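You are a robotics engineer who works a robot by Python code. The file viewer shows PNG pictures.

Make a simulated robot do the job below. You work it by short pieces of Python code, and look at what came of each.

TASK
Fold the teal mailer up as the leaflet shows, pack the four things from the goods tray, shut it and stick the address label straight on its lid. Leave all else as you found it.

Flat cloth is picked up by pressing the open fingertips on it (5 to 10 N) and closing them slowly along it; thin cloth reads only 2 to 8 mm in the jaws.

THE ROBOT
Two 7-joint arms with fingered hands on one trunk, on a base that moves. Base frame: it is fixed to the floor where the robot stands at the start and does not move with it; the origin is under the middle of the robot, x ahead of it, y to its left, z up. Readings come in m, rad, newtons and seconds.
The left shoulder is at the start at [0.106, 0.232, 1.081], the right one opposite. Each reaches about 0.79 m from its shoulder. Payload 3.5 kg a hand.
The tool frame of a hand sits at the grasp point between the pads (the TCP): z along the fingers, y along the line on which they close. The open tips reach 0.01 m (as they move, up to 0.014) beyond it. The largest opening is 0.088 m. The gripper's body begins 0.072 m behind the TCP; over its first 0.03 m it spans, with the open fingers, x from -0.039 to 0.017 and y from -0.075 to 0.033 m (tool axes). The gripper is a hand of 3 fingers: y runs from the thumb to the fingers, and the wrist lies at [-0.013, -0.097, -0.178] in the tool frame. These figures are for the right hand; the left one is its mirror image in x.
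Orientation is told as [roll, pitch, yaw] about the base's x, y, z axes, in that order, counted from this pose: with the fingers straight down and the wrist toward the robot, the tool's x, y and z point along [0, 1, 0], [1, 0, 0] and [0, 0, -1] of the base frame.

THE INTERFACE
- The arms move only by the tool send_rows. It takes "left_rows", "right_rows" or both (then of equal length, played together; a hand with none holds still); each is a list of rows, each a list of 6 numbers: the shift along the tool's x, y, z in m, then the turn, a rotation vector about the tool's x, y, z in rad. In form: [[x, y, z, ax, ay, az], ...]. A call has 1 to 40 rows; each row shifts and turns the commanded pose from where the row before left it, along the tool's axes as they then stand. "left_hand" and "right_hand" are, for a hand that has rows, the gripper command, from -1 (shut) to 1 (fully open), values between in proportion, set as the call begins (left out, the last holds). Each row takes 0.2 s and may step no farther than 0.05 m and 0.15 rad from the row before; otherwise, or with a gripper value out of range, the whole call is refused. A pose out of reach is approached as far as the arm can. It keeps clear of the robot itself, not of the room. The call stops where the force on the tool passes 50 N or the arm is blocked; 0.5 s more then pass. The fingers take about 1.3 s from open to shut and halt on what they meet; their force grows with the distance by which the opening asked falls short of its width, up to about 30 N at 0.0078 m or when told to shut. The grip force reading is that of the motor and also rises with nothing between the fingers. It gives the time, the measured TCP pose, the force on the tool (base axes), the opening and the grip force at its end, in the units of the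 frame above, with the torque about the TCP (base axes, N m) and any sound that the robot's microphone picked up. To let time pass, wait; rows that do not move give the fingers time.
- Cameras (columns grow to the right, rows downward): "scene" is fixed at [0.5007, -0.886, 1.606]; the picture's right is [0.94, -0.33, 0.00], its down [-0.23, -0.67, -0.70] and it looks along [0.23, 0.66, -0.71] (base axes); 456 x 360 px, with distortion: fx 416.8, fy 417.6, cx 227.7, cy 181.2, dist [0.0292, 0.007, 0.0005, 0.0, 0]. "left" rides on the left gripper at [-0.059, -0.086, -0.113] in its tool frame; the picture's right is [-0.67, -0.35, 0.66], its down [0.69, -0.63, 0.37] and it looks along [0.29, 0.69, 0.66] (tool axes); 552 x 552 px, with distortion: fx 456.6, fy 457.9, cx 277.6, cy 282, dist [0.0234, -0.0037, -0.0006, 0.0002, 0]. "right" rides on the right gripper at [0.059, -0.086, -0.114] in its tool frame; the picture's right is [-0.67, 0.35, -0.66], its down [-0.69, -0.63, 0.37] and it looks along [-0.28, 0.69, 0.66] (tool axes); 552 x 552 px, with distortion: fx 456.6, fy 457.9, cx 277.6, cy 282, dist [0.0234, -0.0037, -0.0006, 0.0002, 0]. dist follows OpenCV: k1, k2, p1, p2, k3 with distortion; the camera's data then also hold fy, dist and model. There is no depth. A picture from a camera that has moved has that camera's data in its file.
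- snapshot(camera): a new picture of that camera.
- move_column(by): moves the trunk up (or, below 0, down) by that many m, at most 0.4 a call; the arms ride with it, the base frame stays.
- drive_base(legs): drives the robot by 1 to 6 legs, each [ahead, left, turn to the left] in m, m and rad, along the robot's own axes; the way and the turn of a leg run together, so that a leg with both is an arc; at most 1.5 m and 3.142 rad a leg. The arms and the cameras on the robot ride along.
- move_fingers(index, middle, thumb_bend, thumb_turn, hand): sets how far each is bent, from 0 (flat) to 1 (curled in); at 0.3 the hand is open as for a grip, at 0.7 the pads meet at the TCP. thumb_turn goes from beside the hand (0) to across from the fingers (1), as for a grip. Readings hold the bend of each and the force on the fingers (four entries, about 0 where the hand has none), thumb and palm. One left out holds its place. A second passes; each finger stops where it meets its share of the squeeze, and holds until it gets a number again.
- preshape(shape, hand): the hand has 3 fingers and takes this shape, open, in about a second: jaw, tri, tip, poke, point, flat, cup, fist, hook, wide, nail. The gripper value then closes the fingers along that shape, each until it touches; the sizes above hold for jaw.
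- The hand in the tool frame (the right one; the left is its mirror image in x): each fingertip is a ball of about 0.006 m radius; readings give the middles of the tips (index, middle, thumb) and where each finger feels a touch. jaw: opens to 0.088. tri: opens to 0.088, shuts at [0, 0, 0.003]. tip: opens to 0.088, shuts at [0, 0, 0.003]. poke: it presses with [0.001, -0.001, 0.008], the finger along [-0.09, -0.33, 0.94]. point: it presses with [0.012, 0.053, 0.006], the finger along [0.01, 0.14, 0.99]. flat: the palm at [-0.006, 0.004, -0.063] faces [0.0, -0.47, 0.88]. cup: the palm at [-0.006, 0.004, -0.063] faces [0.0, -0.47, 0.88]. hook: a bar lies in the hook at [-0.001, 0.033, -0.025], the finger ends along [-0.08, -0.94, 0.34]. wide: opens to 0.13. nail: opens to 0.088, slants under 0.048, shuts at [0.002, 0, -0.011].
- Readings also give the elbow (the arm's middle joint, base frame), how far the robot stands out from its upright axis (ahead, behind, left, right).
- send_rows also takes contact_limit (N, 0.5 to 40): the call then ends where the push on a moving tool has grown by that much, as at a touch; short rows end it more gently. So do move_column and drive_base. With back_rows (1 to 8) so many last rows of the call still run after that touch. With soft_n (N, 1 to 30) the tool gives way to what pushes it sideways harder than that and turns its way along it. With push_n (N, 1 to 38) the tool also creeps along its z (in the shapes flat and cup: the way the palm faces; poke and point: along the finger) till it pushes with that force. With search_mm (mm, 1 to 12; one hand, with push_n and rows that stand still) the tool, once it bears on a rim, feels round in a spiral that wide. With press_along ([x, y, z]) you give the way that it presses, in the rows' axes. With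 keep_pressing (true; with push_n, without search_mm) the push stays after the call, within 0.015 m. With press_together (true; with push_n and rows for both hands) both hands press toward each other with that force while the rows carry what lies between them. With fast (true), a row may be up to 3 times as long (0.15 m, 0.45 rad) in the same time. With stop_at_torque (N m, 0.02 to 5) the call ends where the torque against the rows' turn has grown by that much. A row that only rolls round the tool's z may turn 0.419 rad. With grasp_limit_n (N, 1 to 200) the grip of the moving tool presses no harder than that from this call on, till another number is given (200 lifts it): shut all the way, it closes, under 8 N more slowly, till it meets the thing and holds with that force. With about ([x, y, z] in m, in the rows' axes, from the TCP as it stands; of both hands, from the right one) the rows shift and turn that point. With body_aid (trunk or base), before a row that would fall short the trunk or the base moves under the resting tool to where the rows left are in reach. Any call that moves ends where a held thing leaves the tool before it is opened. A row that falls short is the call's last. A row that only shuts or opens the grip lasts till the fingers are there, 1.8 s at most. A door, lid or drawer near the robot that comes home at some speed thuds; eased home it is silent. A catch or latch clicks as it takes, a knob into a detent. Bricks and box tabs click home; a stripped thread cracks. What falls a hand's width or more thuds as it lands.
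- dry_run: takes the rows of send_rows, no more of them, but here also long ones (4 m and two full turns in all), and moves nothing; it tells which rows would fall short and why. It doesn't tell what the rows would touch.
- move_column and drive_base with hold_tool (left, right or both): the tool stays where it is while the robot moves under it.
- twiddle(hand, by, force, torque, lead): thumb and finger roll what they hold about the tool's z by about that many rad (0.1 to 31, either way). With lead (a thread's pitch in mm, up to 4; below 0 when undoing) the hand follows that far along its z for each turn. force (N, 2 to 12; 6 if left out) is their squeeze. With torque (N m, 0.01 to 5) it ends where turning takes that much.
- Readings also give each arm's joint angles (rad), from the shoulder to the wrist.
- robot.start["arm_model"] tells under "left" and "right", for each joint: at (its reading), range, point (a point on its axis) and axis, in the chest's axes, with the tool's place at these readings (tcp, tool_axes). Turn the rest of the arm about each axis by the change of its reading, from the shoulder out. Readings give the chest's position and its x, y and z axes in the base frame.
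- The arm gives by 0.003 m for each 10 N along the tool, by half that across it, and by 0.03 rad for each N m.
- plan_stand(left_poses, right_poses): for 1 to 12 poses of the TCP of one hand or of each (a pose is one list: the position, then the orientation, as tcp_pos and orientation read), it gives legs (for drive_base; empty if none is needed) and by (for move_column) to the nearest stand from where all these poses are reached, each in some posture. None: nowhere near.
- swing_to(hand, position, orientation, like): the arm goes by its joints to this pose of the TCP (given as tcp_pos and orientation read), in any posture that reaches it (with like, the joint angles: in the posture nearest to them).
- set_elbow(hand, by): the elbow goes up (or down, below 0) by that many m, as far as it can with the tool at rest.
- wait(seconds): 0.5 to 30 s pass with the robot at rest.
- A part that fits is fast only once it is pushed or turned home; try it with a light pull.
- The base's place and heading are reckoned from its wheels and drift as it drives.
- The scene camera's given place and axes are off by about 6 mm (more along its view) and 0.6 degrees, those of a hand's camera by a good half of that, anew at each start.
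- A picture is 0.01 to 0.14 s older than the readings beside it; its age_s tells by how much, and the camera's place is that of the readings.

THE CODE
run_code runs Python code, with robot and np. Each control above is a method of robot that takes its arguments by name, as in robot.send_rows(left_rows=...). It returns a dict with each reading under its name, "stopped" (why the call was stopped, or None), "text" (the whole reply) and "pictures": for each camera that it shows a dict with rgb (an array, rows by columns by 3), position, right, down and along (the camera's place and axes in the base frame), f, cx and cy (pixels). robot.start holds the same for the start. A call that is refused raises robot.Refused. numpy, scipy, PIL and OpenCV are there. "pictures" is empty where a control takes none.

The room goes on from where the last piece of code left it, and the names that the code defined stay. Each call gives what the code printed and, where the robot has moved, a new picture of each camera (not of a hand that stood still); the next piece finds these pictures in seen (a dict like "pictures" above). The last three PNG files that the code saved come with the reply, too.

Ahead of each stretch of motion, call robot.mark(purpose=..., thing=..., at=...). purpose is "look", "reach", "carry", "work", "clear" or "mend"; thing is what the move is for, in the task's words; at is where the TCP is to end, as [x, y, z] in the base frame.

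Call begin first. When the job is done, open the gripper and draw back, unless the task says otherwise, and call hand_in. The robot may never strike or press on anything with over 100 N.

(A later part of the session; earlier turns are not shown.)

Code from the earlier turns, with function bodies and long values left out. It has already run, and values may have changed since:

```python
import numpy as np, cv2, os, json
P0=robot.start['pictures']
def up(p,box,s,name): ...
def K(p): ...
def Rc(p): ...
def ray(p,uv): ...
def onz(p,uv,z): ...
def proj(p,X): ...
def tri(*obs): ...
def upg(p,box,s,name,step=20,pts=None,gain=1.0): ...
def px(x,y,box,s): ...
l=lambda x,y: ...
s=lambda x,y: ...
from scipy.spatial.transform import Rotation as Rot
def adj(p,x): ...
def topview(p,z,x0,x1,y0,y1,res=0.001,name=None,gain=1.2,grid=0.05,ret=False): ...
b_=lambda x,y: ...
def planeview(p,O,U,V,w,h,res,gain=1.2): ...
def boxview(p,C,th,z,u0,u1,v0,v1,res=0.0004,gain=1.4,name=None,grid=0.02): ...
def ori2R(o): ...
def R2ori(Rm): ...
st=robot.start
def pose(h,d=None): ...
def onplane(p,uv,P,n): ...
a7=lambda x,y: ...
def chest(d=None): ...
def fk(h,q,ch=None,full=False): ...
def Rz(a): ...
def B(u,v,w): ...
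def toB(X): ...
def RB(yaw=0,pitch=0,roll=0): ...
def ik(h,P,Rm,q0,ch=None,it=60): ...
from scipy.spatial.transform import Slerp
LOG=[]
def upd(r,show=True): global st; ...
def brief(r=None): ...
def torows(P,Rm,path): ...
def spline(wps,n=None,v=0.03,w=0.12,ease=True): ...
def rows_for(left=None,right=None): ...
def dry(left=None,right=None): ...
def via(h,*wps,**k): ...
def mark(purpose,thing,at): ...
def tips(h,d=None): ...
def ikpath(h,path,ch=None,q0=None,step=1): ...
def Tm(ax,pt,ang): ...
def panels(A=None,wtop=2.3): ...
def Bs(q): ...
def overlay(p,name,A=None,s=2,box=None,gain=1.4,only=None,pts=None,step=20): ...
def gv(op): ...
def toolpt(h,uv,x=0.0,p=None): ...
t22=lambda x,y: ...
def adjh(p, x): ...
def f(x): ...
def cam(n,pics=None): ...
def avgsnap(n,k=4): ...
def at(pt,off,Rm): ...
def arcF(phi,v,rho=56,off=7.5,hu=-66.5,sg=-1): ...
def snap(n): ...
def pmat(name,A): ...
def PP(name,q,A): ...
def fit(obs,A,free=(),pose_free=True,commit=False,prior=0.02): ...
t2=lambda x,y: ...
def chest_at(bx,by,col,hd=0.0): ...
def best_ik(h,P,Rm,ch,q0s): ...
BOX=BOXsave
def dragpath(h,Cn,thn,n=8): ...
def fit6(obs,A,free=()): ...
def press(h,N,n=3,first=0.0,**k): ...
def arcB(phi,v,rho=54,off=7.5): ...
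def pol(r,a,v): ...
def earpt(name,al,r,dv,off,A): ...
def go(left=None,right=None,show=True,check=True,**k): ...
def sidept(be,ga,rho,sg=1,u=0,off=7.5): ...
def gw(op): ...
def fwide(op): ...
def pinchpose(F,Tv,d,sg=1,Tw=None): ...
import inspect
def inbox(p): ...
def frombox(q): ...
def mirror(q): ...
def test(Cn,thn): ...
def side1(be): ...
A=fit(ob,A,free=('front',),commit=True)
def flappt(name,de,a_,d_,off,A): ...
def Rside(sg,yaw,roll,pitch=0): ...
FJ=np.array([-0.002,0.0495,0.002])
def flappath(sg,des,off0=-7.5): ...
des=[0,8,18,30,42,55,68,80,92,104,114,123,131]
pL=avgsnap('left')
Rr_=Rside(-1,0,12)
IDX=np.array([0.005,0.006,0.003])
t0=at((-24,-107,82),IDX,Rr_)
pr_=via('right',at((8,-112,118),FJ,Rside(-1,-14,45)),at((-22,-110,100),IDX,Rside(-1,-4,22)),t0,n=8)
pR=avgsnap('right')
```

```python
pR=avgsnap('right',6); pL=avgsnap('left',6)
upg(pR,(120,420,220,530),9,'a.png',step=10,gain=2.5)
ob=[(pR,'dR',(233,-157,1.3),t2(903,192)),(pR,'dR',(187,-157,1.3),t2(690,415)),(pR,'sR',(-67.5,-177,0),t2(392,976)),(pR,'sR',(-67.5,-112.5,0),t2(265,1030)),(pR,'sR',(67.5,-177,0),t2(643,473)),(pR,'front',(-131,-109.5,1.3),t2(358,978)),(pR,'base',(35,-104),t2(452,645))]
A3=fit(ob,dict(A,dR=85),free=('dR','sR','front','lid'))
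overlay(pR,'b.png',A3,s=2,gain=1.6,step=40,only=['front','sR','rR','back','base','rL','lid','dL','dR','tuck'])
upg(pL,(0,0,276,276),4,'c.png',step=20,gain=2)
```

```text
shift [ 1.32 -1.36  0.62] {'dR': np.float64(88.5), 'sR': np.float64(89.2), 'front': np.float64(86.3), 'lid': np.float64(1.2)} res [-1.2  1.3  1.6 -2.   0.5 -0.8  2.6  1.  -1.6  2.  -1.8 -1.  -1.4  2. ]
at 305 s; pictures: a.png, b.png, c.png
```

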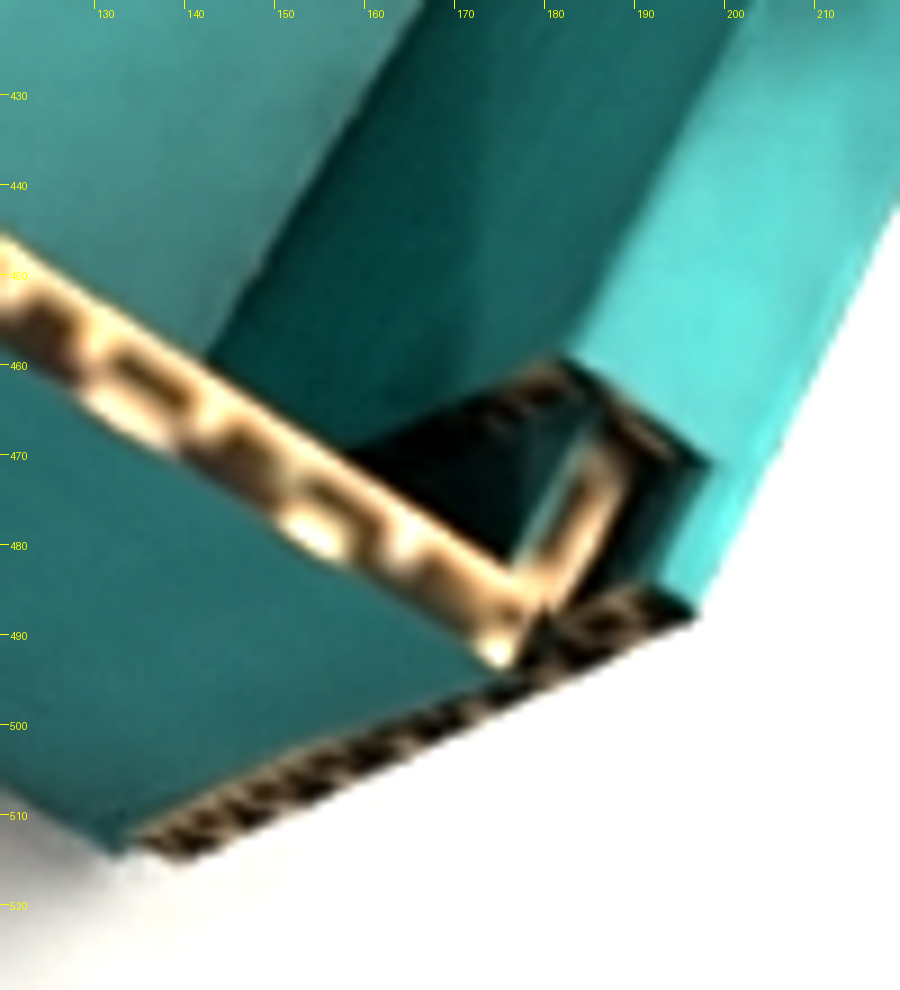

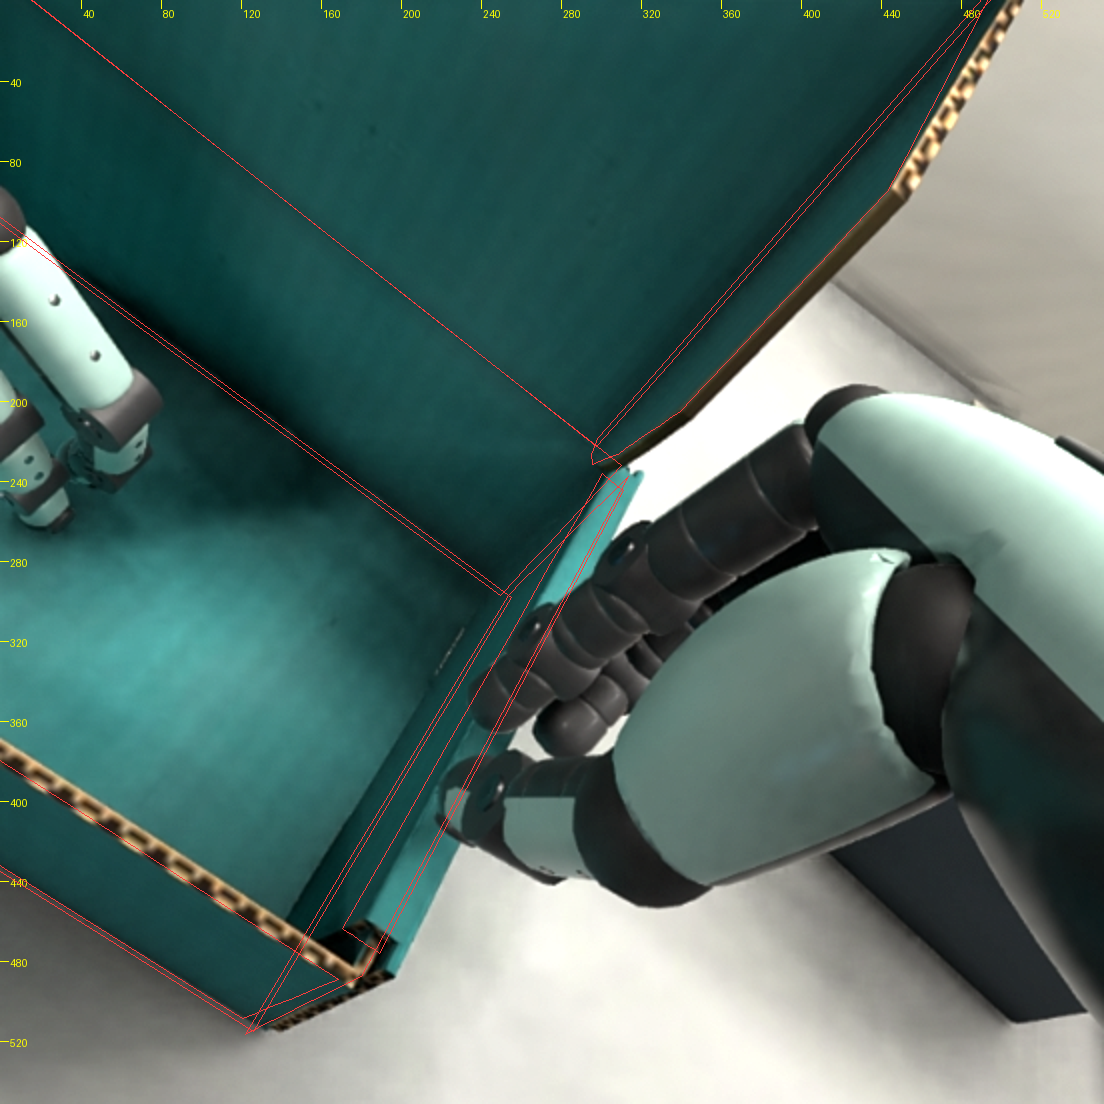

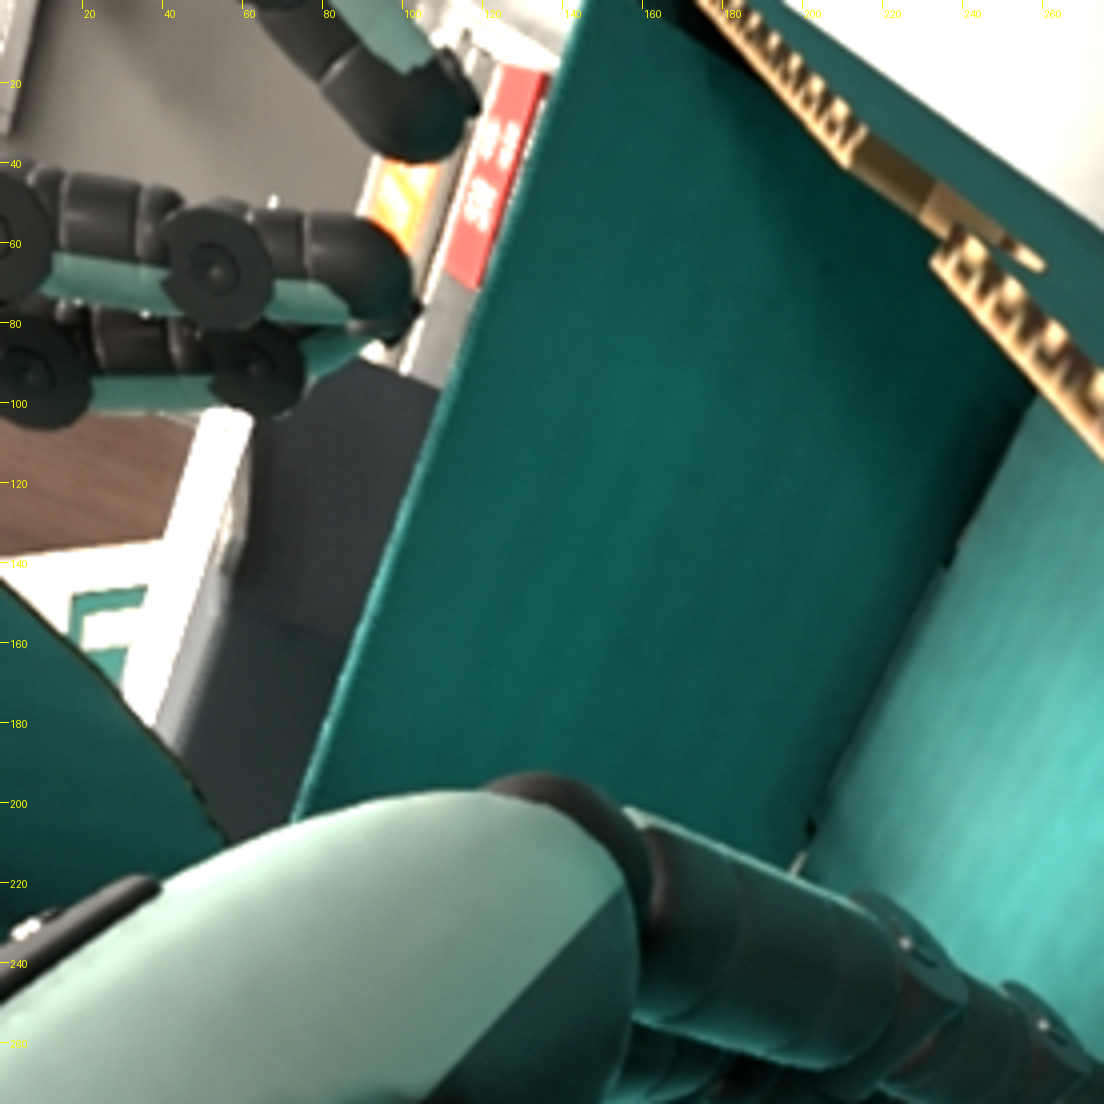

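```python
A=fit(ob,dict(A,dR=85),free=('dR','sR','front','lid'),commit=True)
P_,T_=pose('right'); d_=T_.T@np.array([0,0,-1.]); s_=T_.T@(Rz(BOX['th'])@np.array([0,0.001,-0.006]))
mark('work','teal mailer: right tabs',P_+np.array([0,0,-0.008]))
r=upd(robot.send_rows(right_rows=[[*map(float,s_),0,0,0]]+[[0]*6]*4,push_n=20,press_along=[float(x) for x in d_]))
print(tips('right'),st['right_touch'])
pL=avgsnap('left',8)
upg(pL,(180,80,280,230),7,'a.png',step=10,gain=3.2)
```

```text
shift [ 1.32 -1.36  0.62] {'dR': np.float64(88.5), 'sR': np.float64(89.2), 'front': np.float64(86.3), 'lid': np.float64(1.2)} res [-1.2  1.3  1.6 -2.   0.5 -0.8  2.6  1.  -1.6  2.  -1.8 -1.  -1.4  2. ]
t 306.1 stopped: None
  left B [-1.1 38.8 11.1] ori [ 14.3  -0.9 -95.9] F [ 3.13 -0.2  18.8 ] op 0.0738 ff [10.9, 0.0, 0.0, 0.0, 7.5, 0.0] elb [0.4814, 0.4255, 1.0228]
  right B [ -32.2 -108.4   76.7] ori [12.4 -0.1 -6. ] F [-2.76  0.54 19.1 ] op 0.0 ff [0.0, 0.1, 0.0, 0.0, 0.0, 0.0] elb [0.298, -0.2432, 1.0144]
  >> right joints allow a turn about the tool's z of: [0.873, -5.061] | heard: click, click
Traceback (most recent call last):
  File "code106", line 5, in <module>
    print(tips('right'),st['right_touch'])
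                        ~~^^^^^^^^^^^^^^^
KeyError: 'right_touch'
at 306 s; pictures: scene, right
```

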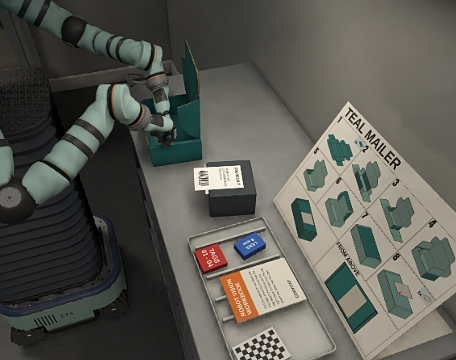

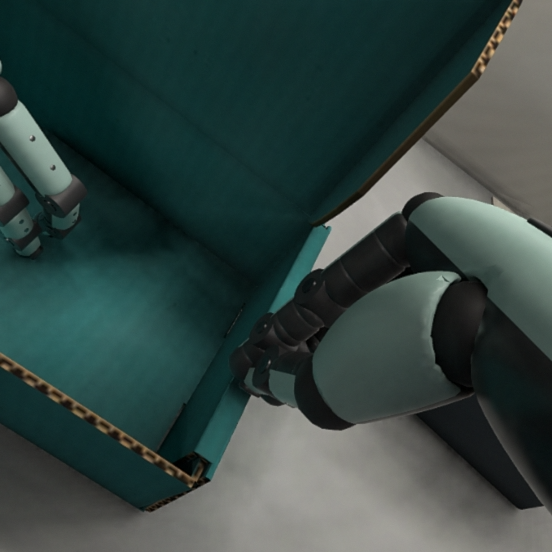

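```python
pS=avgsnap('scene',12)
upg(pS,(180,205,345,360),6.5,'a.png',step=10,gain=1.0)
p0R=cam('right',P0)
upg(p0R,(0,0,552,552),2,'b.png',step=40,gain=1.2)
topview(pS,0.852,0.58,0.86,-0.72,-0.12,res=0.0005,name='c.png',gain=1.0)
```

```text
at 306 s; pictures: a.png, b.png, c.png
```

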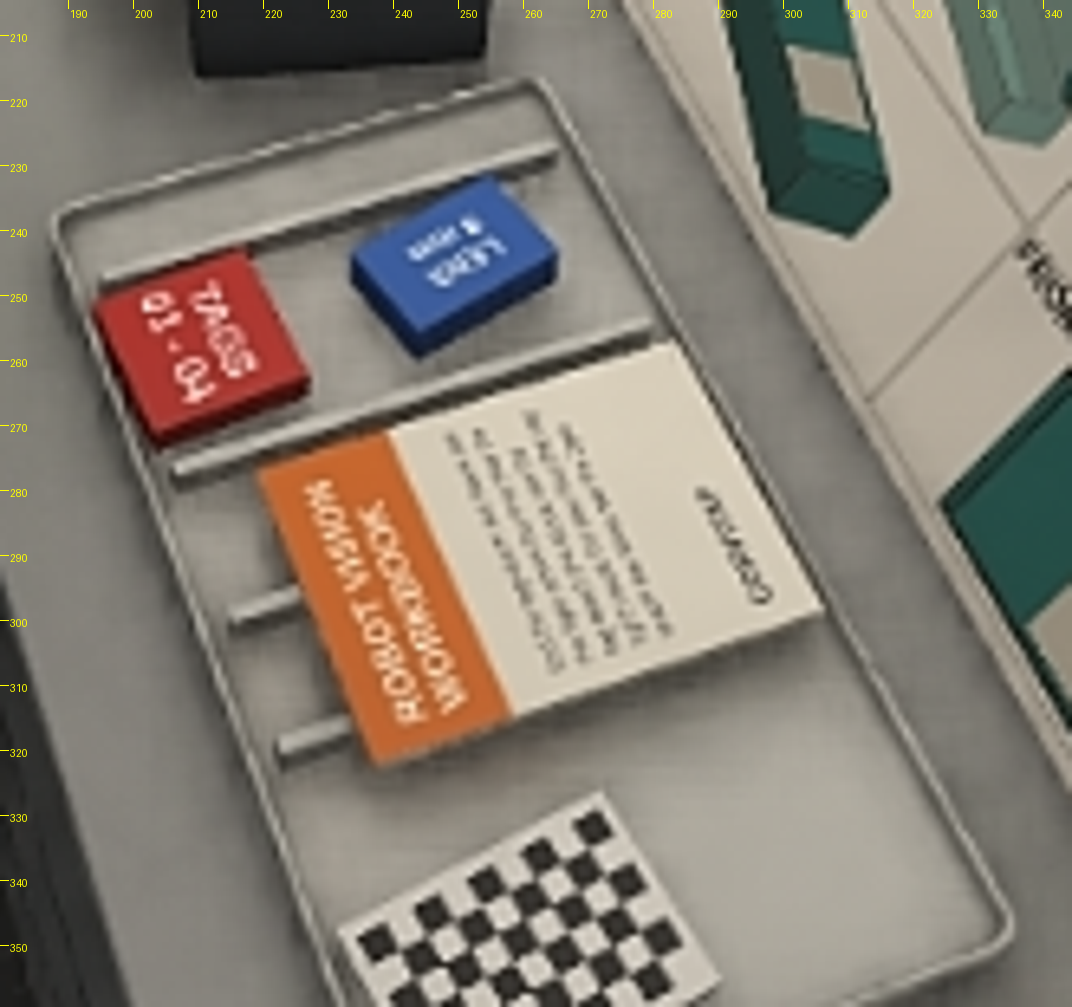

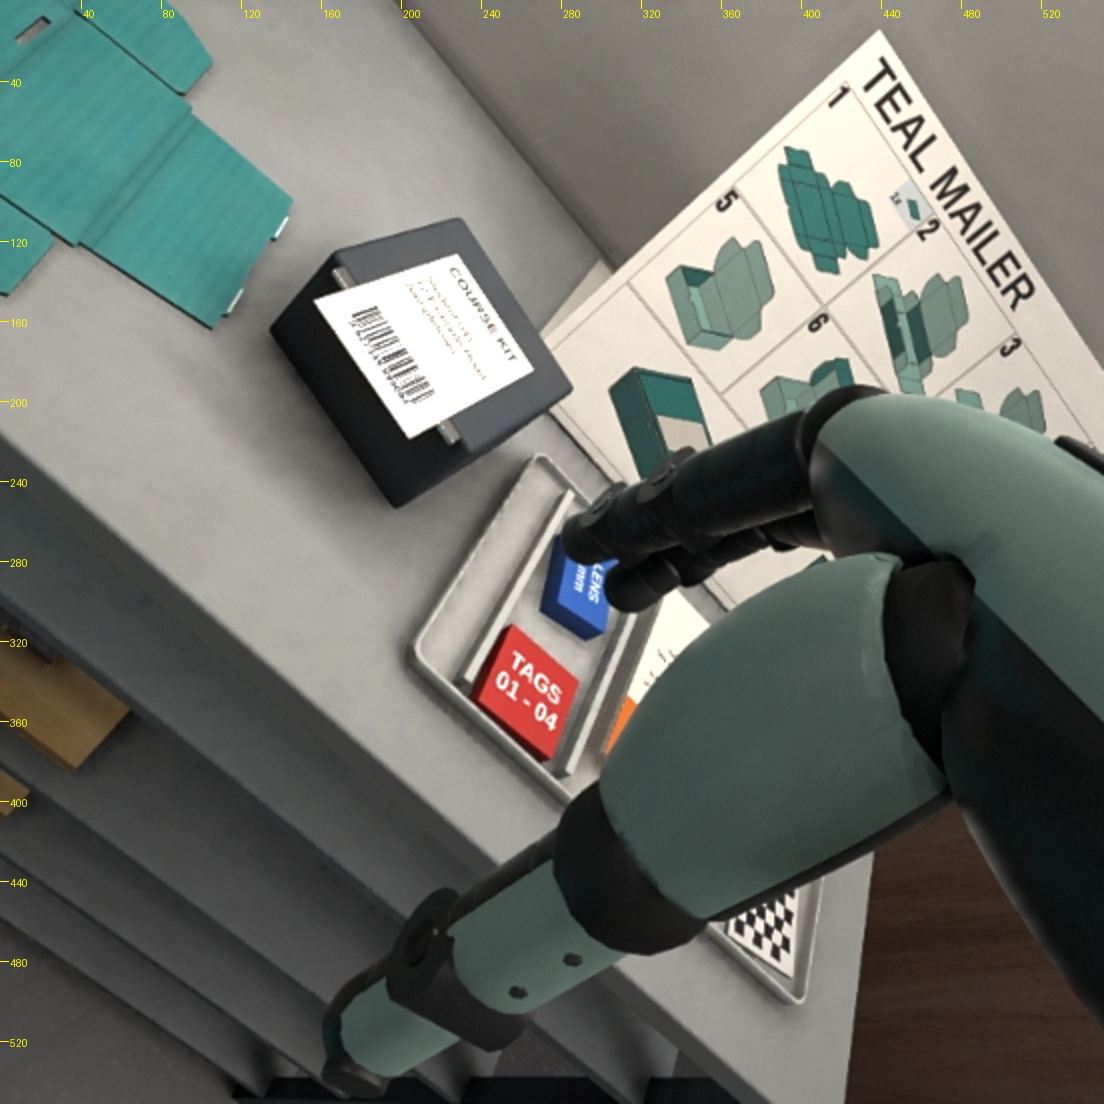

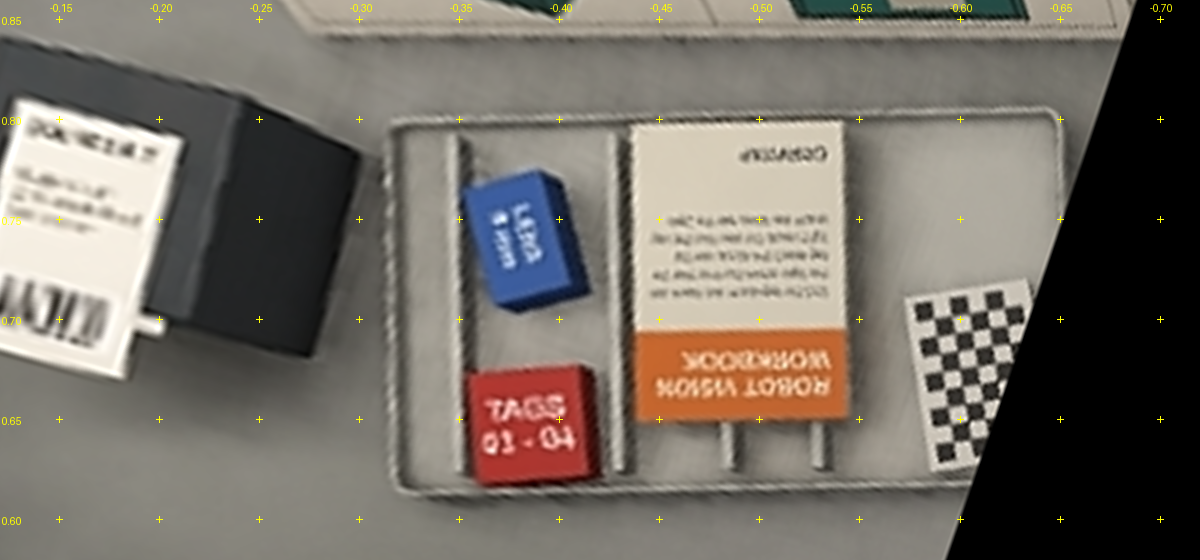

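```python
upg(p0R,(195,215,365,415),5.5,'a.png',step=10,gain=1.1)
upg(p0R,(340,425,440,515),8,'b.png',step=10,gain=1.1)
upg(pS,(185,220,285,290),10,'c.png',step=10,gain=1.2)
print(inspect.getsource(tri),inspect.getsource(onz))
```

```text
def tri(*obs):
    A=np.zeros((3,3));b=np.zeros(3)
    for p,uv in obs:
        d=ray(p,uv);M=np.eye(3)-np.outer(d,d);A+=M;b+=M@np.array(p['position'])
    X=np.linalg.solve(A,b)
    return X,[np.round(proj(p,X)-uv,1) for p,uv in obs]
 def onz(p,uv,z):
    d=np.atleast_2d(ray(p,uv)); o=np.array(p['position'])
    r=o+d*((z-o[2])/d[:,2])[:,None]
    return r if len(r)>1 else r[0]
at 306 s; pictures: a.png, b.png, c.png
```

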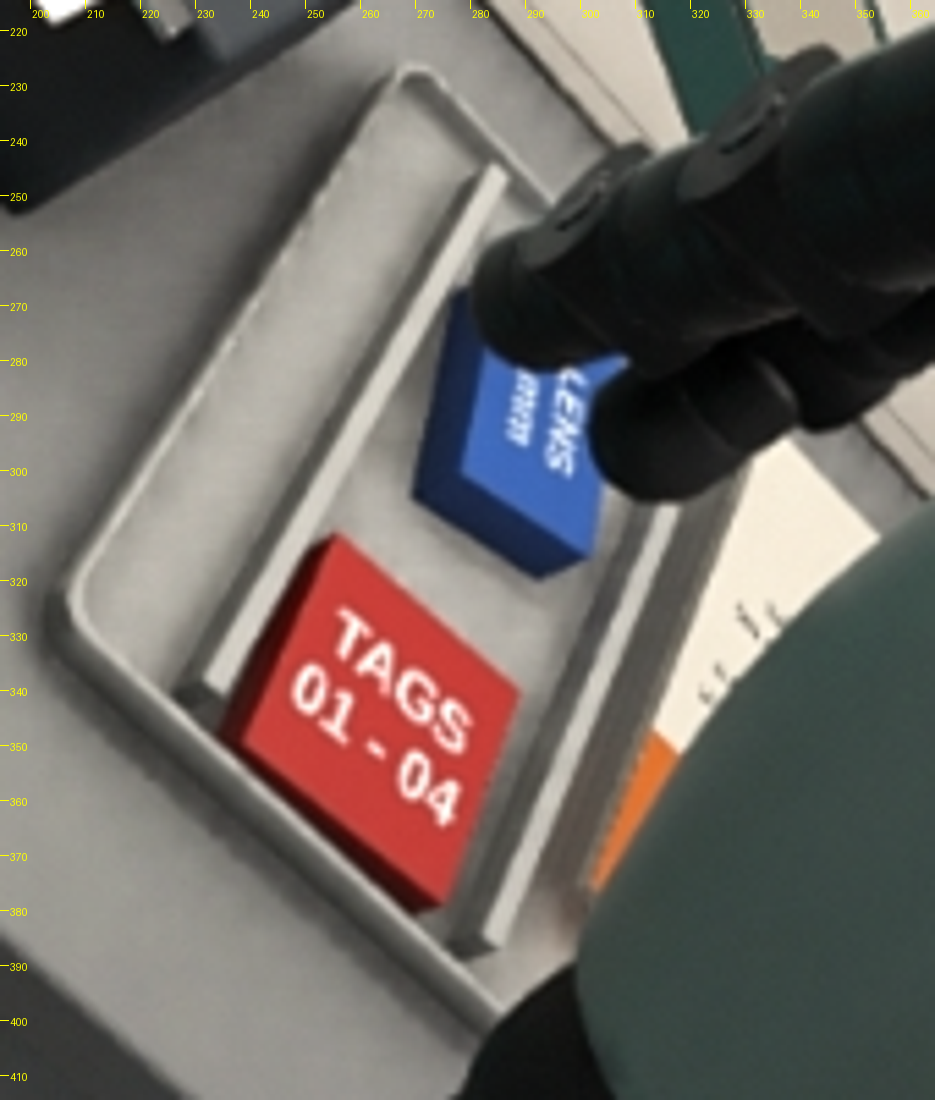

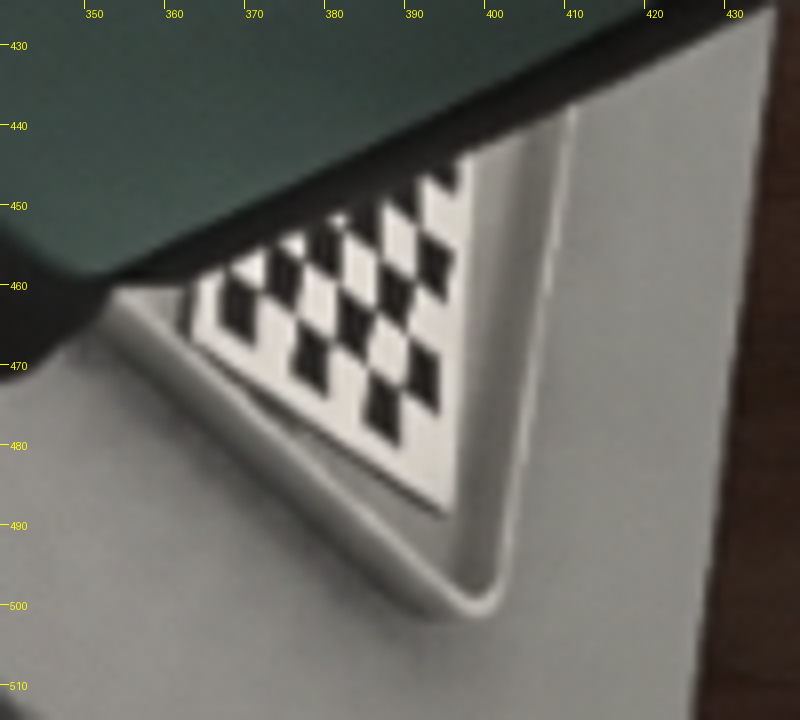

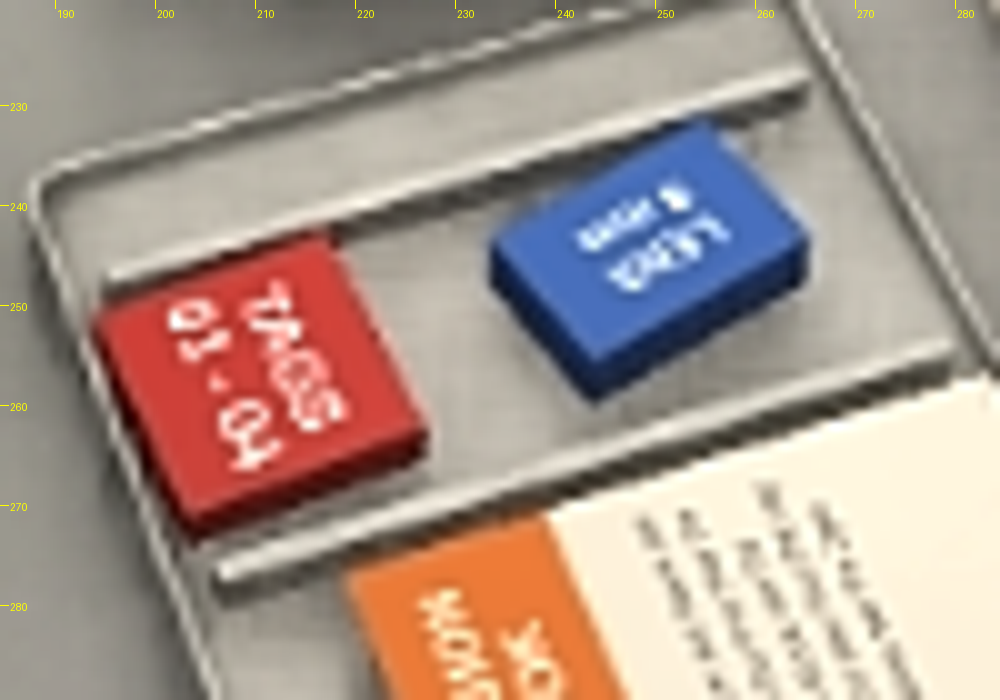

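```python
def za(x,y): return (195+x/5.5-.5,215+y/5.5-.5)
def zb(x,y): return (340+x/8-.5,425+y/8-.5)
def zc(x,y): return (185+x/10-.5,220+y/10-.5)
def zs(x,y): return (180+x/6.5-.5,205+y/6.5-.5)
T_=[('tags FL',za(243,742),zc(95,314)),('tags BL',za(337,532),zc(324,228)),('tags BR',za(521,691),zc(429,425)),('tags FR',za(445,905),zc(191,515)),
('lens FL top',za(461,475),zc(489,243)),('lens FR top',za(590,557),zc(597,360)),('lens FR bot',za(539,582),zc(597,407)),
('book FL',za(592,888),zc(345,575)),('book or',za(655,731),zc(542,512)),('book BL',za(783,436),zs(672,342)),
('rail1 front',za(212,684),zc(106,274)),('rail1 back',za(499,170),zc(806,80)),('rail2 front',za(492,940),zc(216,571)),
('tray FL',za(72,597),zc(38,185)),('tray BL',za(412,70),zs(535,78)),('card FL',zb(194,337),zs(337,928))]
for nm,a0,a1 in T_:
    X,e=tri((p0R,a0),(pS,a1)); print(nm,np.round(X,4),e)
for nm,uv,z in [('book FR',zs(380,768),0.856),('book BR',zs(826,608),0.856),('card BL',zs(601,792),0.846),('card BR',zs(722,977),0.846),('lens BL',zc(706,115),0.864),('lens BR',zc(811,233),0.864),('rail3',zs(232,615),0.852),('rail4',zs(278,745),0.852),('tray BR',zs(1008,930),0.855)]:
    print(nm,np.round(onz(pS,uv,z),4))
print('card FR',np.round(onz(p0R,zb(451,515),0.846),4),'tray FR',np.round(onz(p0R,zb(482,605),0.855),4))
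```

```text
tags FL [ 0.6179 -0.3605  0.8554] [array([ 0.1, -0.3]), array([-0.1,  0.1])]
tags BL [ 0.6721 -0.3555  0.8563] [array([ 0.1, -0.3]), array([-0.1,  0.2])]
tags BR [ 0.6775 -0.4111  0.8552] [array([ 0. , -0.2]), array([-0.1,  0.1])]
tags FR [ 0.6228 -0.4159  0.8551] [array([ 0.1, -0.3]), array([-0.1,  0.1])]
lens FL top [ 0.7051 -0.3729  0.8595] [array([-0.1,  0.2]), array([ 0. , -0.1])]
lens FR top [ 0.7162 -0.4101  0.8598] [array([ 0. , -0.1]), array([-0.1,  0.1])]
lens FR bot [ 0.7166 -0.4105  0.8425] [array([ 0.1, -0.3]), array([-0.1,  0.2])]
book FL [ 0.6479 -0.4432  0.8603] [array([ 0. , -0.2]), array([-0.1,  0.1])]
book or [ 0.6915 -0.4426  0.861 ] [array([ 0. , -0.1]), array([-0.1,  0.1])]
book BL [ 0.7916 -0.4432  0.8632] [array([ 0.1, -0.5]), array([-0.2,  0.3])]
rail1 front [ 0.6236 -0.3497  0.8538] [array([-0.,  0.]), array([-0., -0.])]
rail1 back [ 0.7926 -0.3475  0.8522] [array([-0.2,  0.6]), array([ 0.1, -0.3])]
rail2 front [ 0.6244 -0.4297  0.8544] [array([-0.1,  0.2]), array([ 0. , -0.1])]
tray FL [ 0.6173 -0.318   0.8506] [array([-0.3,  1. ]), array([ 0.3, -0.4])]
tray BL [ 0.797  -0.3154  0.8516] [array([ 0.2, -0.6]), array([-0.2,  0.3])]
card FL [ 0.6249 -0.5829  0.8467] [array([ 0.1, -0.5]), array([-0.3,  0.3])]
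book FR [ 0.6517 -0.5463  0.856 ]
book BR [ 0.7988 -0.5423  0.856 ]
card BL [ 0.7126 -0.5698  0.846 ]
card BR [ 0.7229 -0.6302  0.846 ]
lens BL [ 0.7621 -0.3587  0.864 ]
lens BR [ 0.7717 -0.3966  0.864 ]
rail3 [ 0.6266 -0.4835  0.852 ]
rail4 [ 0.6264 -0.528   0.852 ]
tray BR [ 0.8018 -0.6473  0.855 ]
card FR [ 0.6337 -0.6461  0.846 ] tray FR [ 0.6185 -0.6459  0.855 ]
at 306 s; pictures: none, as the robot has not moved
```

```python
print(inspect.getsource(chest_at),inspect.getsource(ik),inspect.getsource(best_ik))
def RW(yaw=0,pitch=0,roll=0): return RB(yaw-np.degrees(BOX['th']),pitch,roll)
FJL=FJ*np.array([-1,1,1])
parkL=at((55,200,118),FJL,Rside(1,25,45))
qR0=np.array(st['right_joint angles']); qL0=np.array(st['left_joint angles'])
def seqik(h,seq,q,ch,names=None):
    for i,(a0,a1) in enumerate(zip(seq[:-1],seq[1:])):
        em=0
        for p_,T_ in spline([a0,a1],n=5): q,e1,e2,el=ik(h,p_,T_,q,ch); em=max(em,e1)
        print('  ',names[i] if names else i,np.round(q,2),round(em,3),np.round(el,2))
    return q
print(st['chest position'],st['trunk travel left (down, up)'])
```

```text
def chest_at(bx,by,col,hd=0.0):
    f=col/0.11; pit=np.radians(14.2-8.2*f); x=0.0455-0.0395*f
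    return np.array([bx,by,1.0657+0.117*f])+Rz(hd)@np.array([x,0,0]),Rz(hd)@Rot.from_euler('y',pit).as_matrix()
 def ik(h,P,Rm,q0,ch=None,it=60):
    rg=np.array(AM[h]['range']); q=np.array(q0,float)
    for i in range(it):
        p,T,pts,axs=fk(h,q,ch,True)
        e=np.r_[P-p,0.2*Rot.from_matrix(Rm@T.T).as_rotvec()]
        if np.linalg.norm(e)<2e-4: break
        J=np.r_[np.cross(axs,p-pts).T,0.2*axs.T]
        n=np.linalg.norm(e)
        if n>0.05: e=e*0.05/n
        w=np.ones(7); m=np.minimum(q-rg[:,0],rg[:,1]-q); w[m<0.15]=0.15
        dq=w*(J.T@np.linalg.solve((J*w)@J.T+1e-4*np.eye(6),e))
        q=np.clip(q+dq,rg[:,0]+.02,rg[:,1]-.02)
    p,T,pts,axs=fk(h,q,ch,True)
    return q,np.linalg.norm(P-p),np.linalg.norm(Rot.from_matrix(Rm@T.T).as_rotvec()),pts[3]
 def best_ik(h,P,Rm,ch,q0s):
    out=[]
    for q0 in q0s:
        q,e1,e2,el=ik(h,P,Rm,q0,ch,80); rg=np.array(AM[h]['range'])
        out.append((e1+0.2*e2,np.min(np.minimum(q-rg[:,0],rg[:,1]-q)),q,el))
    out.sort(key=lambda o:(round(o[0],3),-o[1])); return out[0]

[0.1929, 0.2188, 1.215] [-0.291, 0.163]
at 306 s; pictures: none, as the robot has not moved
```

```python
cp0,cR0=np.array(st['chest position']),np.array(st['chest axes']).T
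W=lambda x,y,z: np.array([x,y,z])
for by in (-0.06,-0.14):
    ch=(cp0+np.array([0,by-0.2205,0]),cR0); print('base y',by)
    sh=np.array([0,by-0.2205,0])
    P_,T_=pose('right')
    seq=[(P_+sh,T_),(W(0.738,-0.384,0.852),RW(16)),(B(5,45,14),RB(0)),(W(0.68,-0.607,0.846),RW(98)),(B(5,-35,20),RB(0)),(W(0.72,-0.495,0.858),RW(90)),(B(0,0,24),RB(0)),(B(-5,0,36),RB(0,40)),(B(-80,0,60),RB(0,20)),(W(0.66,-0.2,0.915),RW(-14,70)),(B(-48,-19,75),RB(0,70))]
    seqik('right',seq,qR0,ch,['lens','box','card','box','book','box','hold','tuck','label','lid'])
    P_,T_=pose('left')
    fl=flappath(1,[0,60,131])
    seq=[(P_+sh+W(0,0,0.1),T_),parkL]+fl+[parkL,at((85,60,170),FJL,Rside(1,10,55)),at((-35,60,80),FJL,Rside(1,10,30,40)),at((76,20,45),FJL,Rside(1,0,20,-10))]
    seqik('left',seq,qL0,ch,['park','f0','f60','f131','park','lid up','lid down','back'])
```

```text
base y -0.06
   lens [ 0.48  0.82 -0.39  1.51  1.16 -1.15  0.41] 0.0 [ 0.37 -0.5   1.03]
   box [ 0.99 -0.32 -0.81  0.87  0.4  -1.65  1.73] 0.0 [ 0.44 -0.15  1.04]
   card [ 1.17  0.81 -0.44  0.16  2.09 -2.18 -1.81] 0.115 [ 0.5  -0.45  1.17]
   box [-1.13  2.55  1.73  0.05  2.46 -2.63 -1.32] 0.976 [ 0.41 -0.48  1.37]
   book [-1.13  2.55  1.9   0.05  2.84 -2.74 -1.85] 0.755 [ 0.41 -0.48  1.37]
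   box [-1.09  2.55  1.75  0.05  2.84 -2.84 -1.08] 0.858 [ 0.41 -0.48  1.37]
   hold [ 2.95  2.55  2.39  0.05  2.84 -2.84  0.01] 1.002 [ 0.21 -0.56  1.12]
   tuck [ 2.95  2.55  2.21  0.05  2.84 -2.84 -0.02] 1.001 [ 0.2  -0.56  1.12]
   label [ 2.95  2.55  2.55  0.05  2.84 -2.84 -0.  ] 0.939 [ 0.21 -0.56  1.13]
   lid [ 2.95  2.55  2.52  0.05  2.84 -2.84 -0.07] 0.942 [ 0.21 -0.56  1.13]
   park [ 0.66  0.95 -0.3   1.04  2.47 -1.7   0.11] 0.0 [0.41 0.4  1.09]
   f0 [ 0.53  0.87 -0.28  1.28  2.31 -1.31  0.28] 0.0 [0.38 0.39 1.05]
   f60 [ 0.25  0.98 -0.26  1.76  1.9  -0.82  0.59] 0.0 [0.31 0.42 1.05]
   f131 [ 0.18  0.85 -0.3   2.05  1.01 -0.79  1.44] 0.0 [0.29 0.4  1.01]
   park [ 0.7   1.04 -0.51  1.04  2.6  -1.58  0.01] 0.0 [0.41 0.41 1.11]
   lid up [ 0.68  1.05 -0.6   1.59  2.23 -0.9   0.47] 0.0 [0.4  0.41 1.1 ]
   lid down [-0.14  0.69 -0.24  1.95  1.92 -0.37 -0.77] 0.0 [0.2  0.37 0.98]
   back [ 0.56  0.51 -0.39  1.72  1.2  -1.63  1.15] 0.0 [0.41 0.3  0.99]
base y -0.14
   lens [ 0.54  0.71 -0.48  1.59  1.01 -1.25  0.64] 0.0 [ 0.39 -0.55  1.02]
   box [ 1.47 -0.38 -1.47  0.24  1.11 -1.24  1.82] 0.128 [ 0.46 -0.18  1.13]
   card [ 1.16  0.81 -2.52  0.2  -0.28  1.93  0.1 ] 0.003 [ 0.48 -0.54  1.12]
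   box [ 1.4  -0.14 -1.5   0.95  1.13 -1.54  2.13] 0.0 [ 0.5  -0.24  1.12]
   book [ 1.49  0.83 -2.54  0.8  -0.05  1.34  0.52] 0.0 [ 0.51 -0.52  1.21]
   box [ 1.46 -0.31 -1.53  0.68  1.19 -1.44  2.04] 0.0 [ 0.47 -0.2   1.13]
   hold [ 1.16 -0.38 -1.59  0.73  0.34 -1.8   2.5 ] 0.026 [ 0.43 -0.2   1.06]
   tuck [ 1.07 -0.33 -1.32  1.16  0.6  -2.12  2.38] 0.004 [ 0.44 -0.22  1.05]
   label [ 0.83  0.34 -1.62  1.58 -0.03 -2.5   2.83] 0.0 [ 0.45 -0.43  1.  ]
   lid [ 0.85 -0.38 -1.59  0.69 -0.29 -2.11  2.67] 0.043 [ 0.39 -0.22  1.01]
   park [ 0.85  0.96 -0.35  0.55  2.62 -1.99 -0.04] 0.0 [0.44 0.31 1.12]
   f0 [ 0.6   0.95 -0.29  1.    2.53 -1.51  0.14] 0.0 [0.39 0.32 1.08]
   f60 [ 0.22  1.08 -0.2   1.57  2.25 -0.93  0.31] 0.0 [0.3  0.36 1.07]
   f131 [ 0.17  1.2  -0.4   1.94  1.3  -0.41  1.19] 0.0 [0.28 0.37 1.1 ]
   park [ 0.86  0.99 -0.5   0.55  2.73 -1.94 -0.09] 0.0 [0.44 0.31 1.13]
   lid up [ 0.63  1.13 -0.53  1.44  2.49 -1.07  0.28] 0.0 [0.38 0.35 1.12]
   lid down [-0.19  0.68 -0.01  1.83  2.23 -0.67 -0.88] 0.0 [0.18 0.29 0.98]
   back [ 0.64  0.93 -0.64  1.71  1.4  -1.24  1.06] 0.0 [0.4  0.31 1.07]
at 306 s; pictures: none, as the robot has not moved
```

```python
for by,col in ((-0.02,0.07),(-0.06,0.05)):
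    ch=chest_at(0.2076,by,col); print('base y',by,'col',col,np.round(ch[0],3))
    sh=np.array([0,by-0.2205,0])
    P_,T_=pose('right')
    seq=[(P_+sh,T_),(W(0.738,-0.384,0.852),RW(16)),(B(5,45,14),RB(8)),(W(0.68,-0.607,0.846),RW(-81)),(B(5,-35,20),RB(0)),(W(0.72,-0.495,0.858),RW(-90)),(B(0,0,24),RB(0)),(B(-5,0,36),RB(30,40)),(B(-80,0,60),RB(30,20)),(W(0.66,-0.2,0.915),RW(-14,70)),(B(-48,-19,75),RB(0,70))]
    seqik('right',seq,qR0,ch,['lens','box','card','box','book','box','hold','tuck','label','lid'])
    P_,T_=pose('left')
    fl=flappath(1,[0,60,131])
    seq=[(P_+sh+W(0,0,0.1),T_),parkL]+fl+[parkL,at((85,60,170),FJL,Rside(1,10,55)),at((-35,60,80),FJL,Rside(1,10,30,40)),at((76,20,45),FJL,Rside(1,0,20,-10))]
    seqik('left',seq,qL0,ch,['park','f0','f60','f131','park','lid up','lid down','back'])
```

```text
base y -0.02 col 0.07 [ 0.228 -0.02   1.14 ]
   lens [ 0.43  0.96 -0.12  1.74  1.36 -1.39  0.46] 0.0 [ 0.38 -0.49  0.97]
   box [ 0.99 -0.09 -0.83  1.48  0.73 -2.1   1.78] 0.0 [ 0.49 -0.17  0.94]
   card [ 0.44  0.77  0.24  1.49  0.8  -2.12  1.86] 0.0 [ 0.38 -0.46  0.94]
   box [ 0.82  0.01 -0.74  1.75  0.79 -2.36  1.9 ] 0.0 [ 0.47 -0.21  0.91]
   book [ 0.65  0.46  0.22  1.53  0.69 -2.55  2.23] 0.0 [ 0.45 -0.38  0.92]
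   box [ 0.91 -0.04 -0.79  1.65  0.81 -2.35  1.97] 0.0 [ 0.48 -0.19  0.92]
   hold [ 1.03  0.44 -1.38  1.98  0.03 -1.54  1.94] 0.0 [ 0.52 -0.32  0.96]
   tuck [ 0.95  0.27 -1.16  2.17  0.62 -2.03  1.8 ] 0.0 [ 0.5  -0.27  0.94]
   label [ 0.66  0.82 -1.34  2.16 -0.43 -2.2   2.43] 0.0 [ 0.42 -0.44  0.95]
   lid [ 0.8   0.1  -1.46  1.73 -0.44 -2.27  2.26] 0.0 [ 0.45 -0.23  0.89]
   park [ 0.61  1.07 -0.16  1.47  2.45 -1.62  0.41] 0.0 [0.41 0.47 1.02]
   f0 [ 0.54  0.97 -0.17  1.66  2.19 -1.26  0.62] 0.0 [0.4  0.45 0.99]
   f60 [ 0.29  1.05 -0.12  2.08  1.69 -0.91  1.05] 0.0 [0.34 0.48 0.99]
   f131 [ 0.32  0.85 -0.23  2.34  0.99 -1.14  1.8 ] 0.0 [0.35 0.44 0.94]
   park [ 0.65  1.19 -0.32  1.48  2.54 -1.47  0.29] 0.0 [0.41 0.48 1.05]
   lid up [ 0.78  1.14 -0.49  1.88  2.03 -0.91  0.88] 0.0 [0.43 0.46 1.05]
   lid down [-0.07  0.89 -0.32  2.32  0.62 -0.27  0.63] 0.0 [0.24 0.45 0.94]
   back [ 0.82  0.69 -0.55  1.96  1.38 -1.77  1.57] 0.0 [0.48 0.37 0.97]
base y -0.06 col 0.05 [ 0.235 -0.06   1.119]
   lens [ 0.49  0.94 -0.14  1.86  1.35 -1.51  0.64] 0.0 [ 0.39 -0.53  0.95]
   box [ 1.16 -0.15 -0.86  1.37  0.82 -2.13  1.89] 0.0 [ 0.51 -0.18  0.95]
   card [ 0.45  0.75  0.23  1.66  0.95 -2.37  2.06] 0.0 [ 0.39 -0.5   0.91]
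   box [ 1.05  0.02 -0.86  1.67  1.03 -2.46  2.17] 0.0 [ 0.51 -0.24  0.93]
   book [ 0.71  0.33  0.28  1.65  0.71 -2.79  2.32] 0.0 [ 0.46 -0.38  0.88]
   box [ 1.1  -0.07 -0.87  1.55  0.99 -2.42  2.17] 0.0 [ 0.51 -0.2   0.94]
   hold [ 1.23  0.35 -1.46  1.94  0.2  -1.7   2.09] 0.0 [ 0.56 -0.31  0.98]
   tuck [ 1.14  0.18 -1.2   2.08  0.77 -2.14  1.98] 0.0 [ 0.54 -0.27  0.95]
   label [ 0.85  0.73 -1.47  2.19 -0.15 -2.51  2.55] 0.0 [ 0.47 -0.45  0.93]
   lid [ 1.   -0.01 -1.52  1.65 -0.12 -2.53  2.44] 0.0 [ 0.49 -0.23  0.9 ]
   park [ 0.63  1.16 -0.11  1.4   2.57 -1.72  0.39] 0.0 [0.41 0.44 1.02]
   f0 [ 0.53  1.06 -0.1   1.63  2.33 -1.32  0.59] 0.0 [0.4  0.43 0.98]
   f60 [ 0.23  1.16  0.01  2.05  1.9  -0.91  0.93] 0.0 [0.33 0.45 0.99]
   f131 [ 0.27  1.07 -0.12  2.35  1.12 -0.99  1.79] 0.0 [0.34 0.44 0.97]
   park [ 0.66  1.27 -0.27  1.41  2.66 -1.59  0.28] 0.0 [0.4  0.45 1.05]
   lid up [ 0.75  1.25 -0.39  1.86  2.21 -0.96  0.79] 0.0 [0.42 0.44 1.05]
   lid down [-0.15  1.04 -0.17  2.35  0.92 -0.18  0.42] 0.0 [0.23 0.44 0.96]
   back [ 0.83  0.86 -0.51  2.03  1.5  -1.73  1.55] 0.0 [0.48 0.37 0.97]
at 306 s; pictures: none, as the robot has not moved
```

```python
PL,RL_=pose('left')
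Rm_=Slerp([0,1],Rot.from_matrix([RL_,parkL[1]]))
pl_=spline([(PL,RL_),(B(-4,42,70),RL_),(B(-8,75,105),Rm_(0.15).as_matrix()),(B(-8,160,116),Rm_(0.6).as_matrix()),parkL],v=0.045,w=0.14)
n=len(pl_)
pr_=via('right',(B(-36,-118,115),Rside(-1,3,9)),(W(0.64,-0.11,1.01),RW(14)),n=n)
print(n)
mark('clear','teal mailer',pr_[-1][0])
r=go(left=pl_,right=pr_,right_hand=gw(0.08),left_hand=gw(0.088))
mark('reach','lens box',W(0.70,-0.36,0.96))
r=upd(robot.drive_base(legs=[[0,-0.24,0]],hold_tool='left'))
r=upd(robot.move_column(by=-0.05,hold_tool='left'))
print(st['robot x, y, heading'],st['chest position'],st['right_tcp_pos'],st['left_tcp_pos'])
```

```text
16
t 309.8 stopped: None
  left B [ 13.4 220.9 115.8] ori [-44.7   0.6 -30.8] F [ 1.26 -0.58 -0.1 ] op 0.0878 ff [0.0, 0.0, 0.0, 0.1, 0.1, 0.0] elb [0.4484, 0.5847, 1.0287]
  right B [ -13.2 -173.3  161.4] ori [-0.5  0.2 14. ] F [ 0.07 -0.7  -0.2 ] op 0.081 ff [0.1, 0.0, 0.0, 0.0, 0.0, 0.0] elb [0.3157, -0.2874, 1.094]
  >> left joints allow a turn about the tool's z of: [1.396, -2.269] | right joints allow a turn about the tool's z of: [1.222, -1.92]
t 315.3 stopped: None
  left B [ 12.  218.  115.7] ori [-44.7   0.5 -30.5] F [-0.27 -0.33 -0.7 ] op 0.0878 ff [0.0, 0.0, 0.0, 0.1, 0.1, 0.1] elb [0.4031, 0.4243, 1.0709]
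  right B [  11.8 -414.   163. ] ori [-0.5  0.3 14.3] F [ 0.3   0.03 -0.3 ] op 0.081 ff [0.0, 0.1, 0.0, 0.0, 0.0, 0.0] elb [0.32, -0.5316, 1.0952]
t 316.8 stopped: None
  left B [ 12.7 218.  116. ] ori [-44.6   0.5 -30.5] F [-0.01  0.1  -0.1 ] op 0.0878 ff [0.0, 0.0, 0.0, 0.1, 0.0, 0.0] elb [0.4029, 0.4476, 1.0387]
  right B [  10.8 -415.1  112.7] ori [-0.5  0.3 14.3] F [ 0.42 -0.16 -0.3 ] op 0.081 ff [0.0, 0.0, 0.0, 0.0, 0.1, 0.1] elb [0.3242, -0.56, 1.1543]
[0.1978, -0.0272, 0.004] [0.212, -0.0279, 1.1658] [0.6432, -0.3545, 0.9529] [0.7062, 0.2755, 0.9562]
at 317 s; pictures: scene, right, left
```

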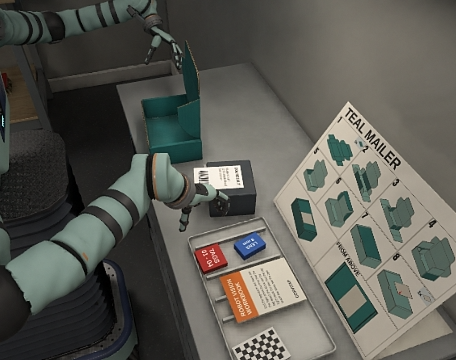

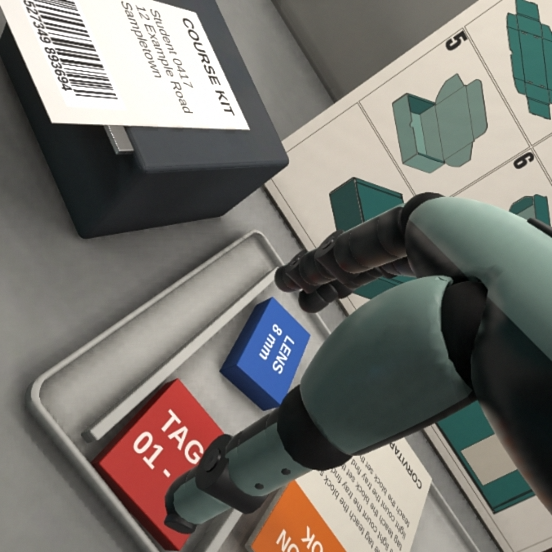

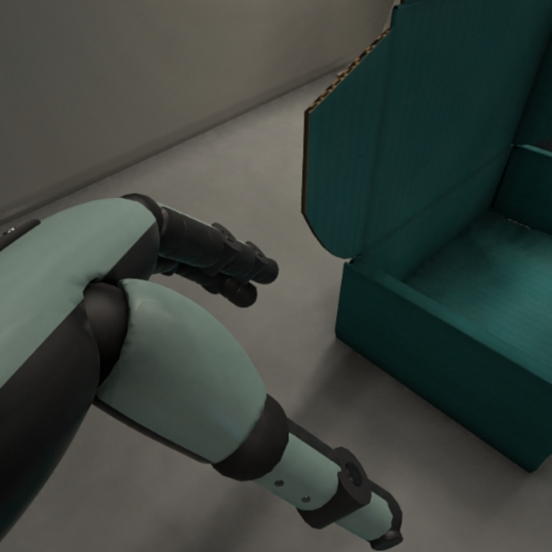

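```python
pR=avgsnap('right'); pL=avgsnap('left'); pRtray=pR
G=np.array([[0.6179,-0.3605,0.8554],[0.6721,-0.3555,0.8555],[0.7051,-0.3729,0.8597],[0.7162,-0.4101,0.8597],[0.7608,-0.3575,0.8597],[0.6479,-0.4432,0.861],[0.6915,-0.4426,0.861],[0.6236,-0.3497,0.8538],[0.7926,-0.3475,0.8538],[0.795,-0.548,0.861]])
upg(pR,(0,0,552,552),2,'a.png',step=40,pts=proj(pR,G),gain=1.1)
overlay(pL,'b.png',A,s=2,gain=1.8,step=40,only=['front','sL','rL','rR','back','base','lid','dL','dR','tuck','slotR1'])
```

```text
at 317 s; pictures: a.png, b.png
```

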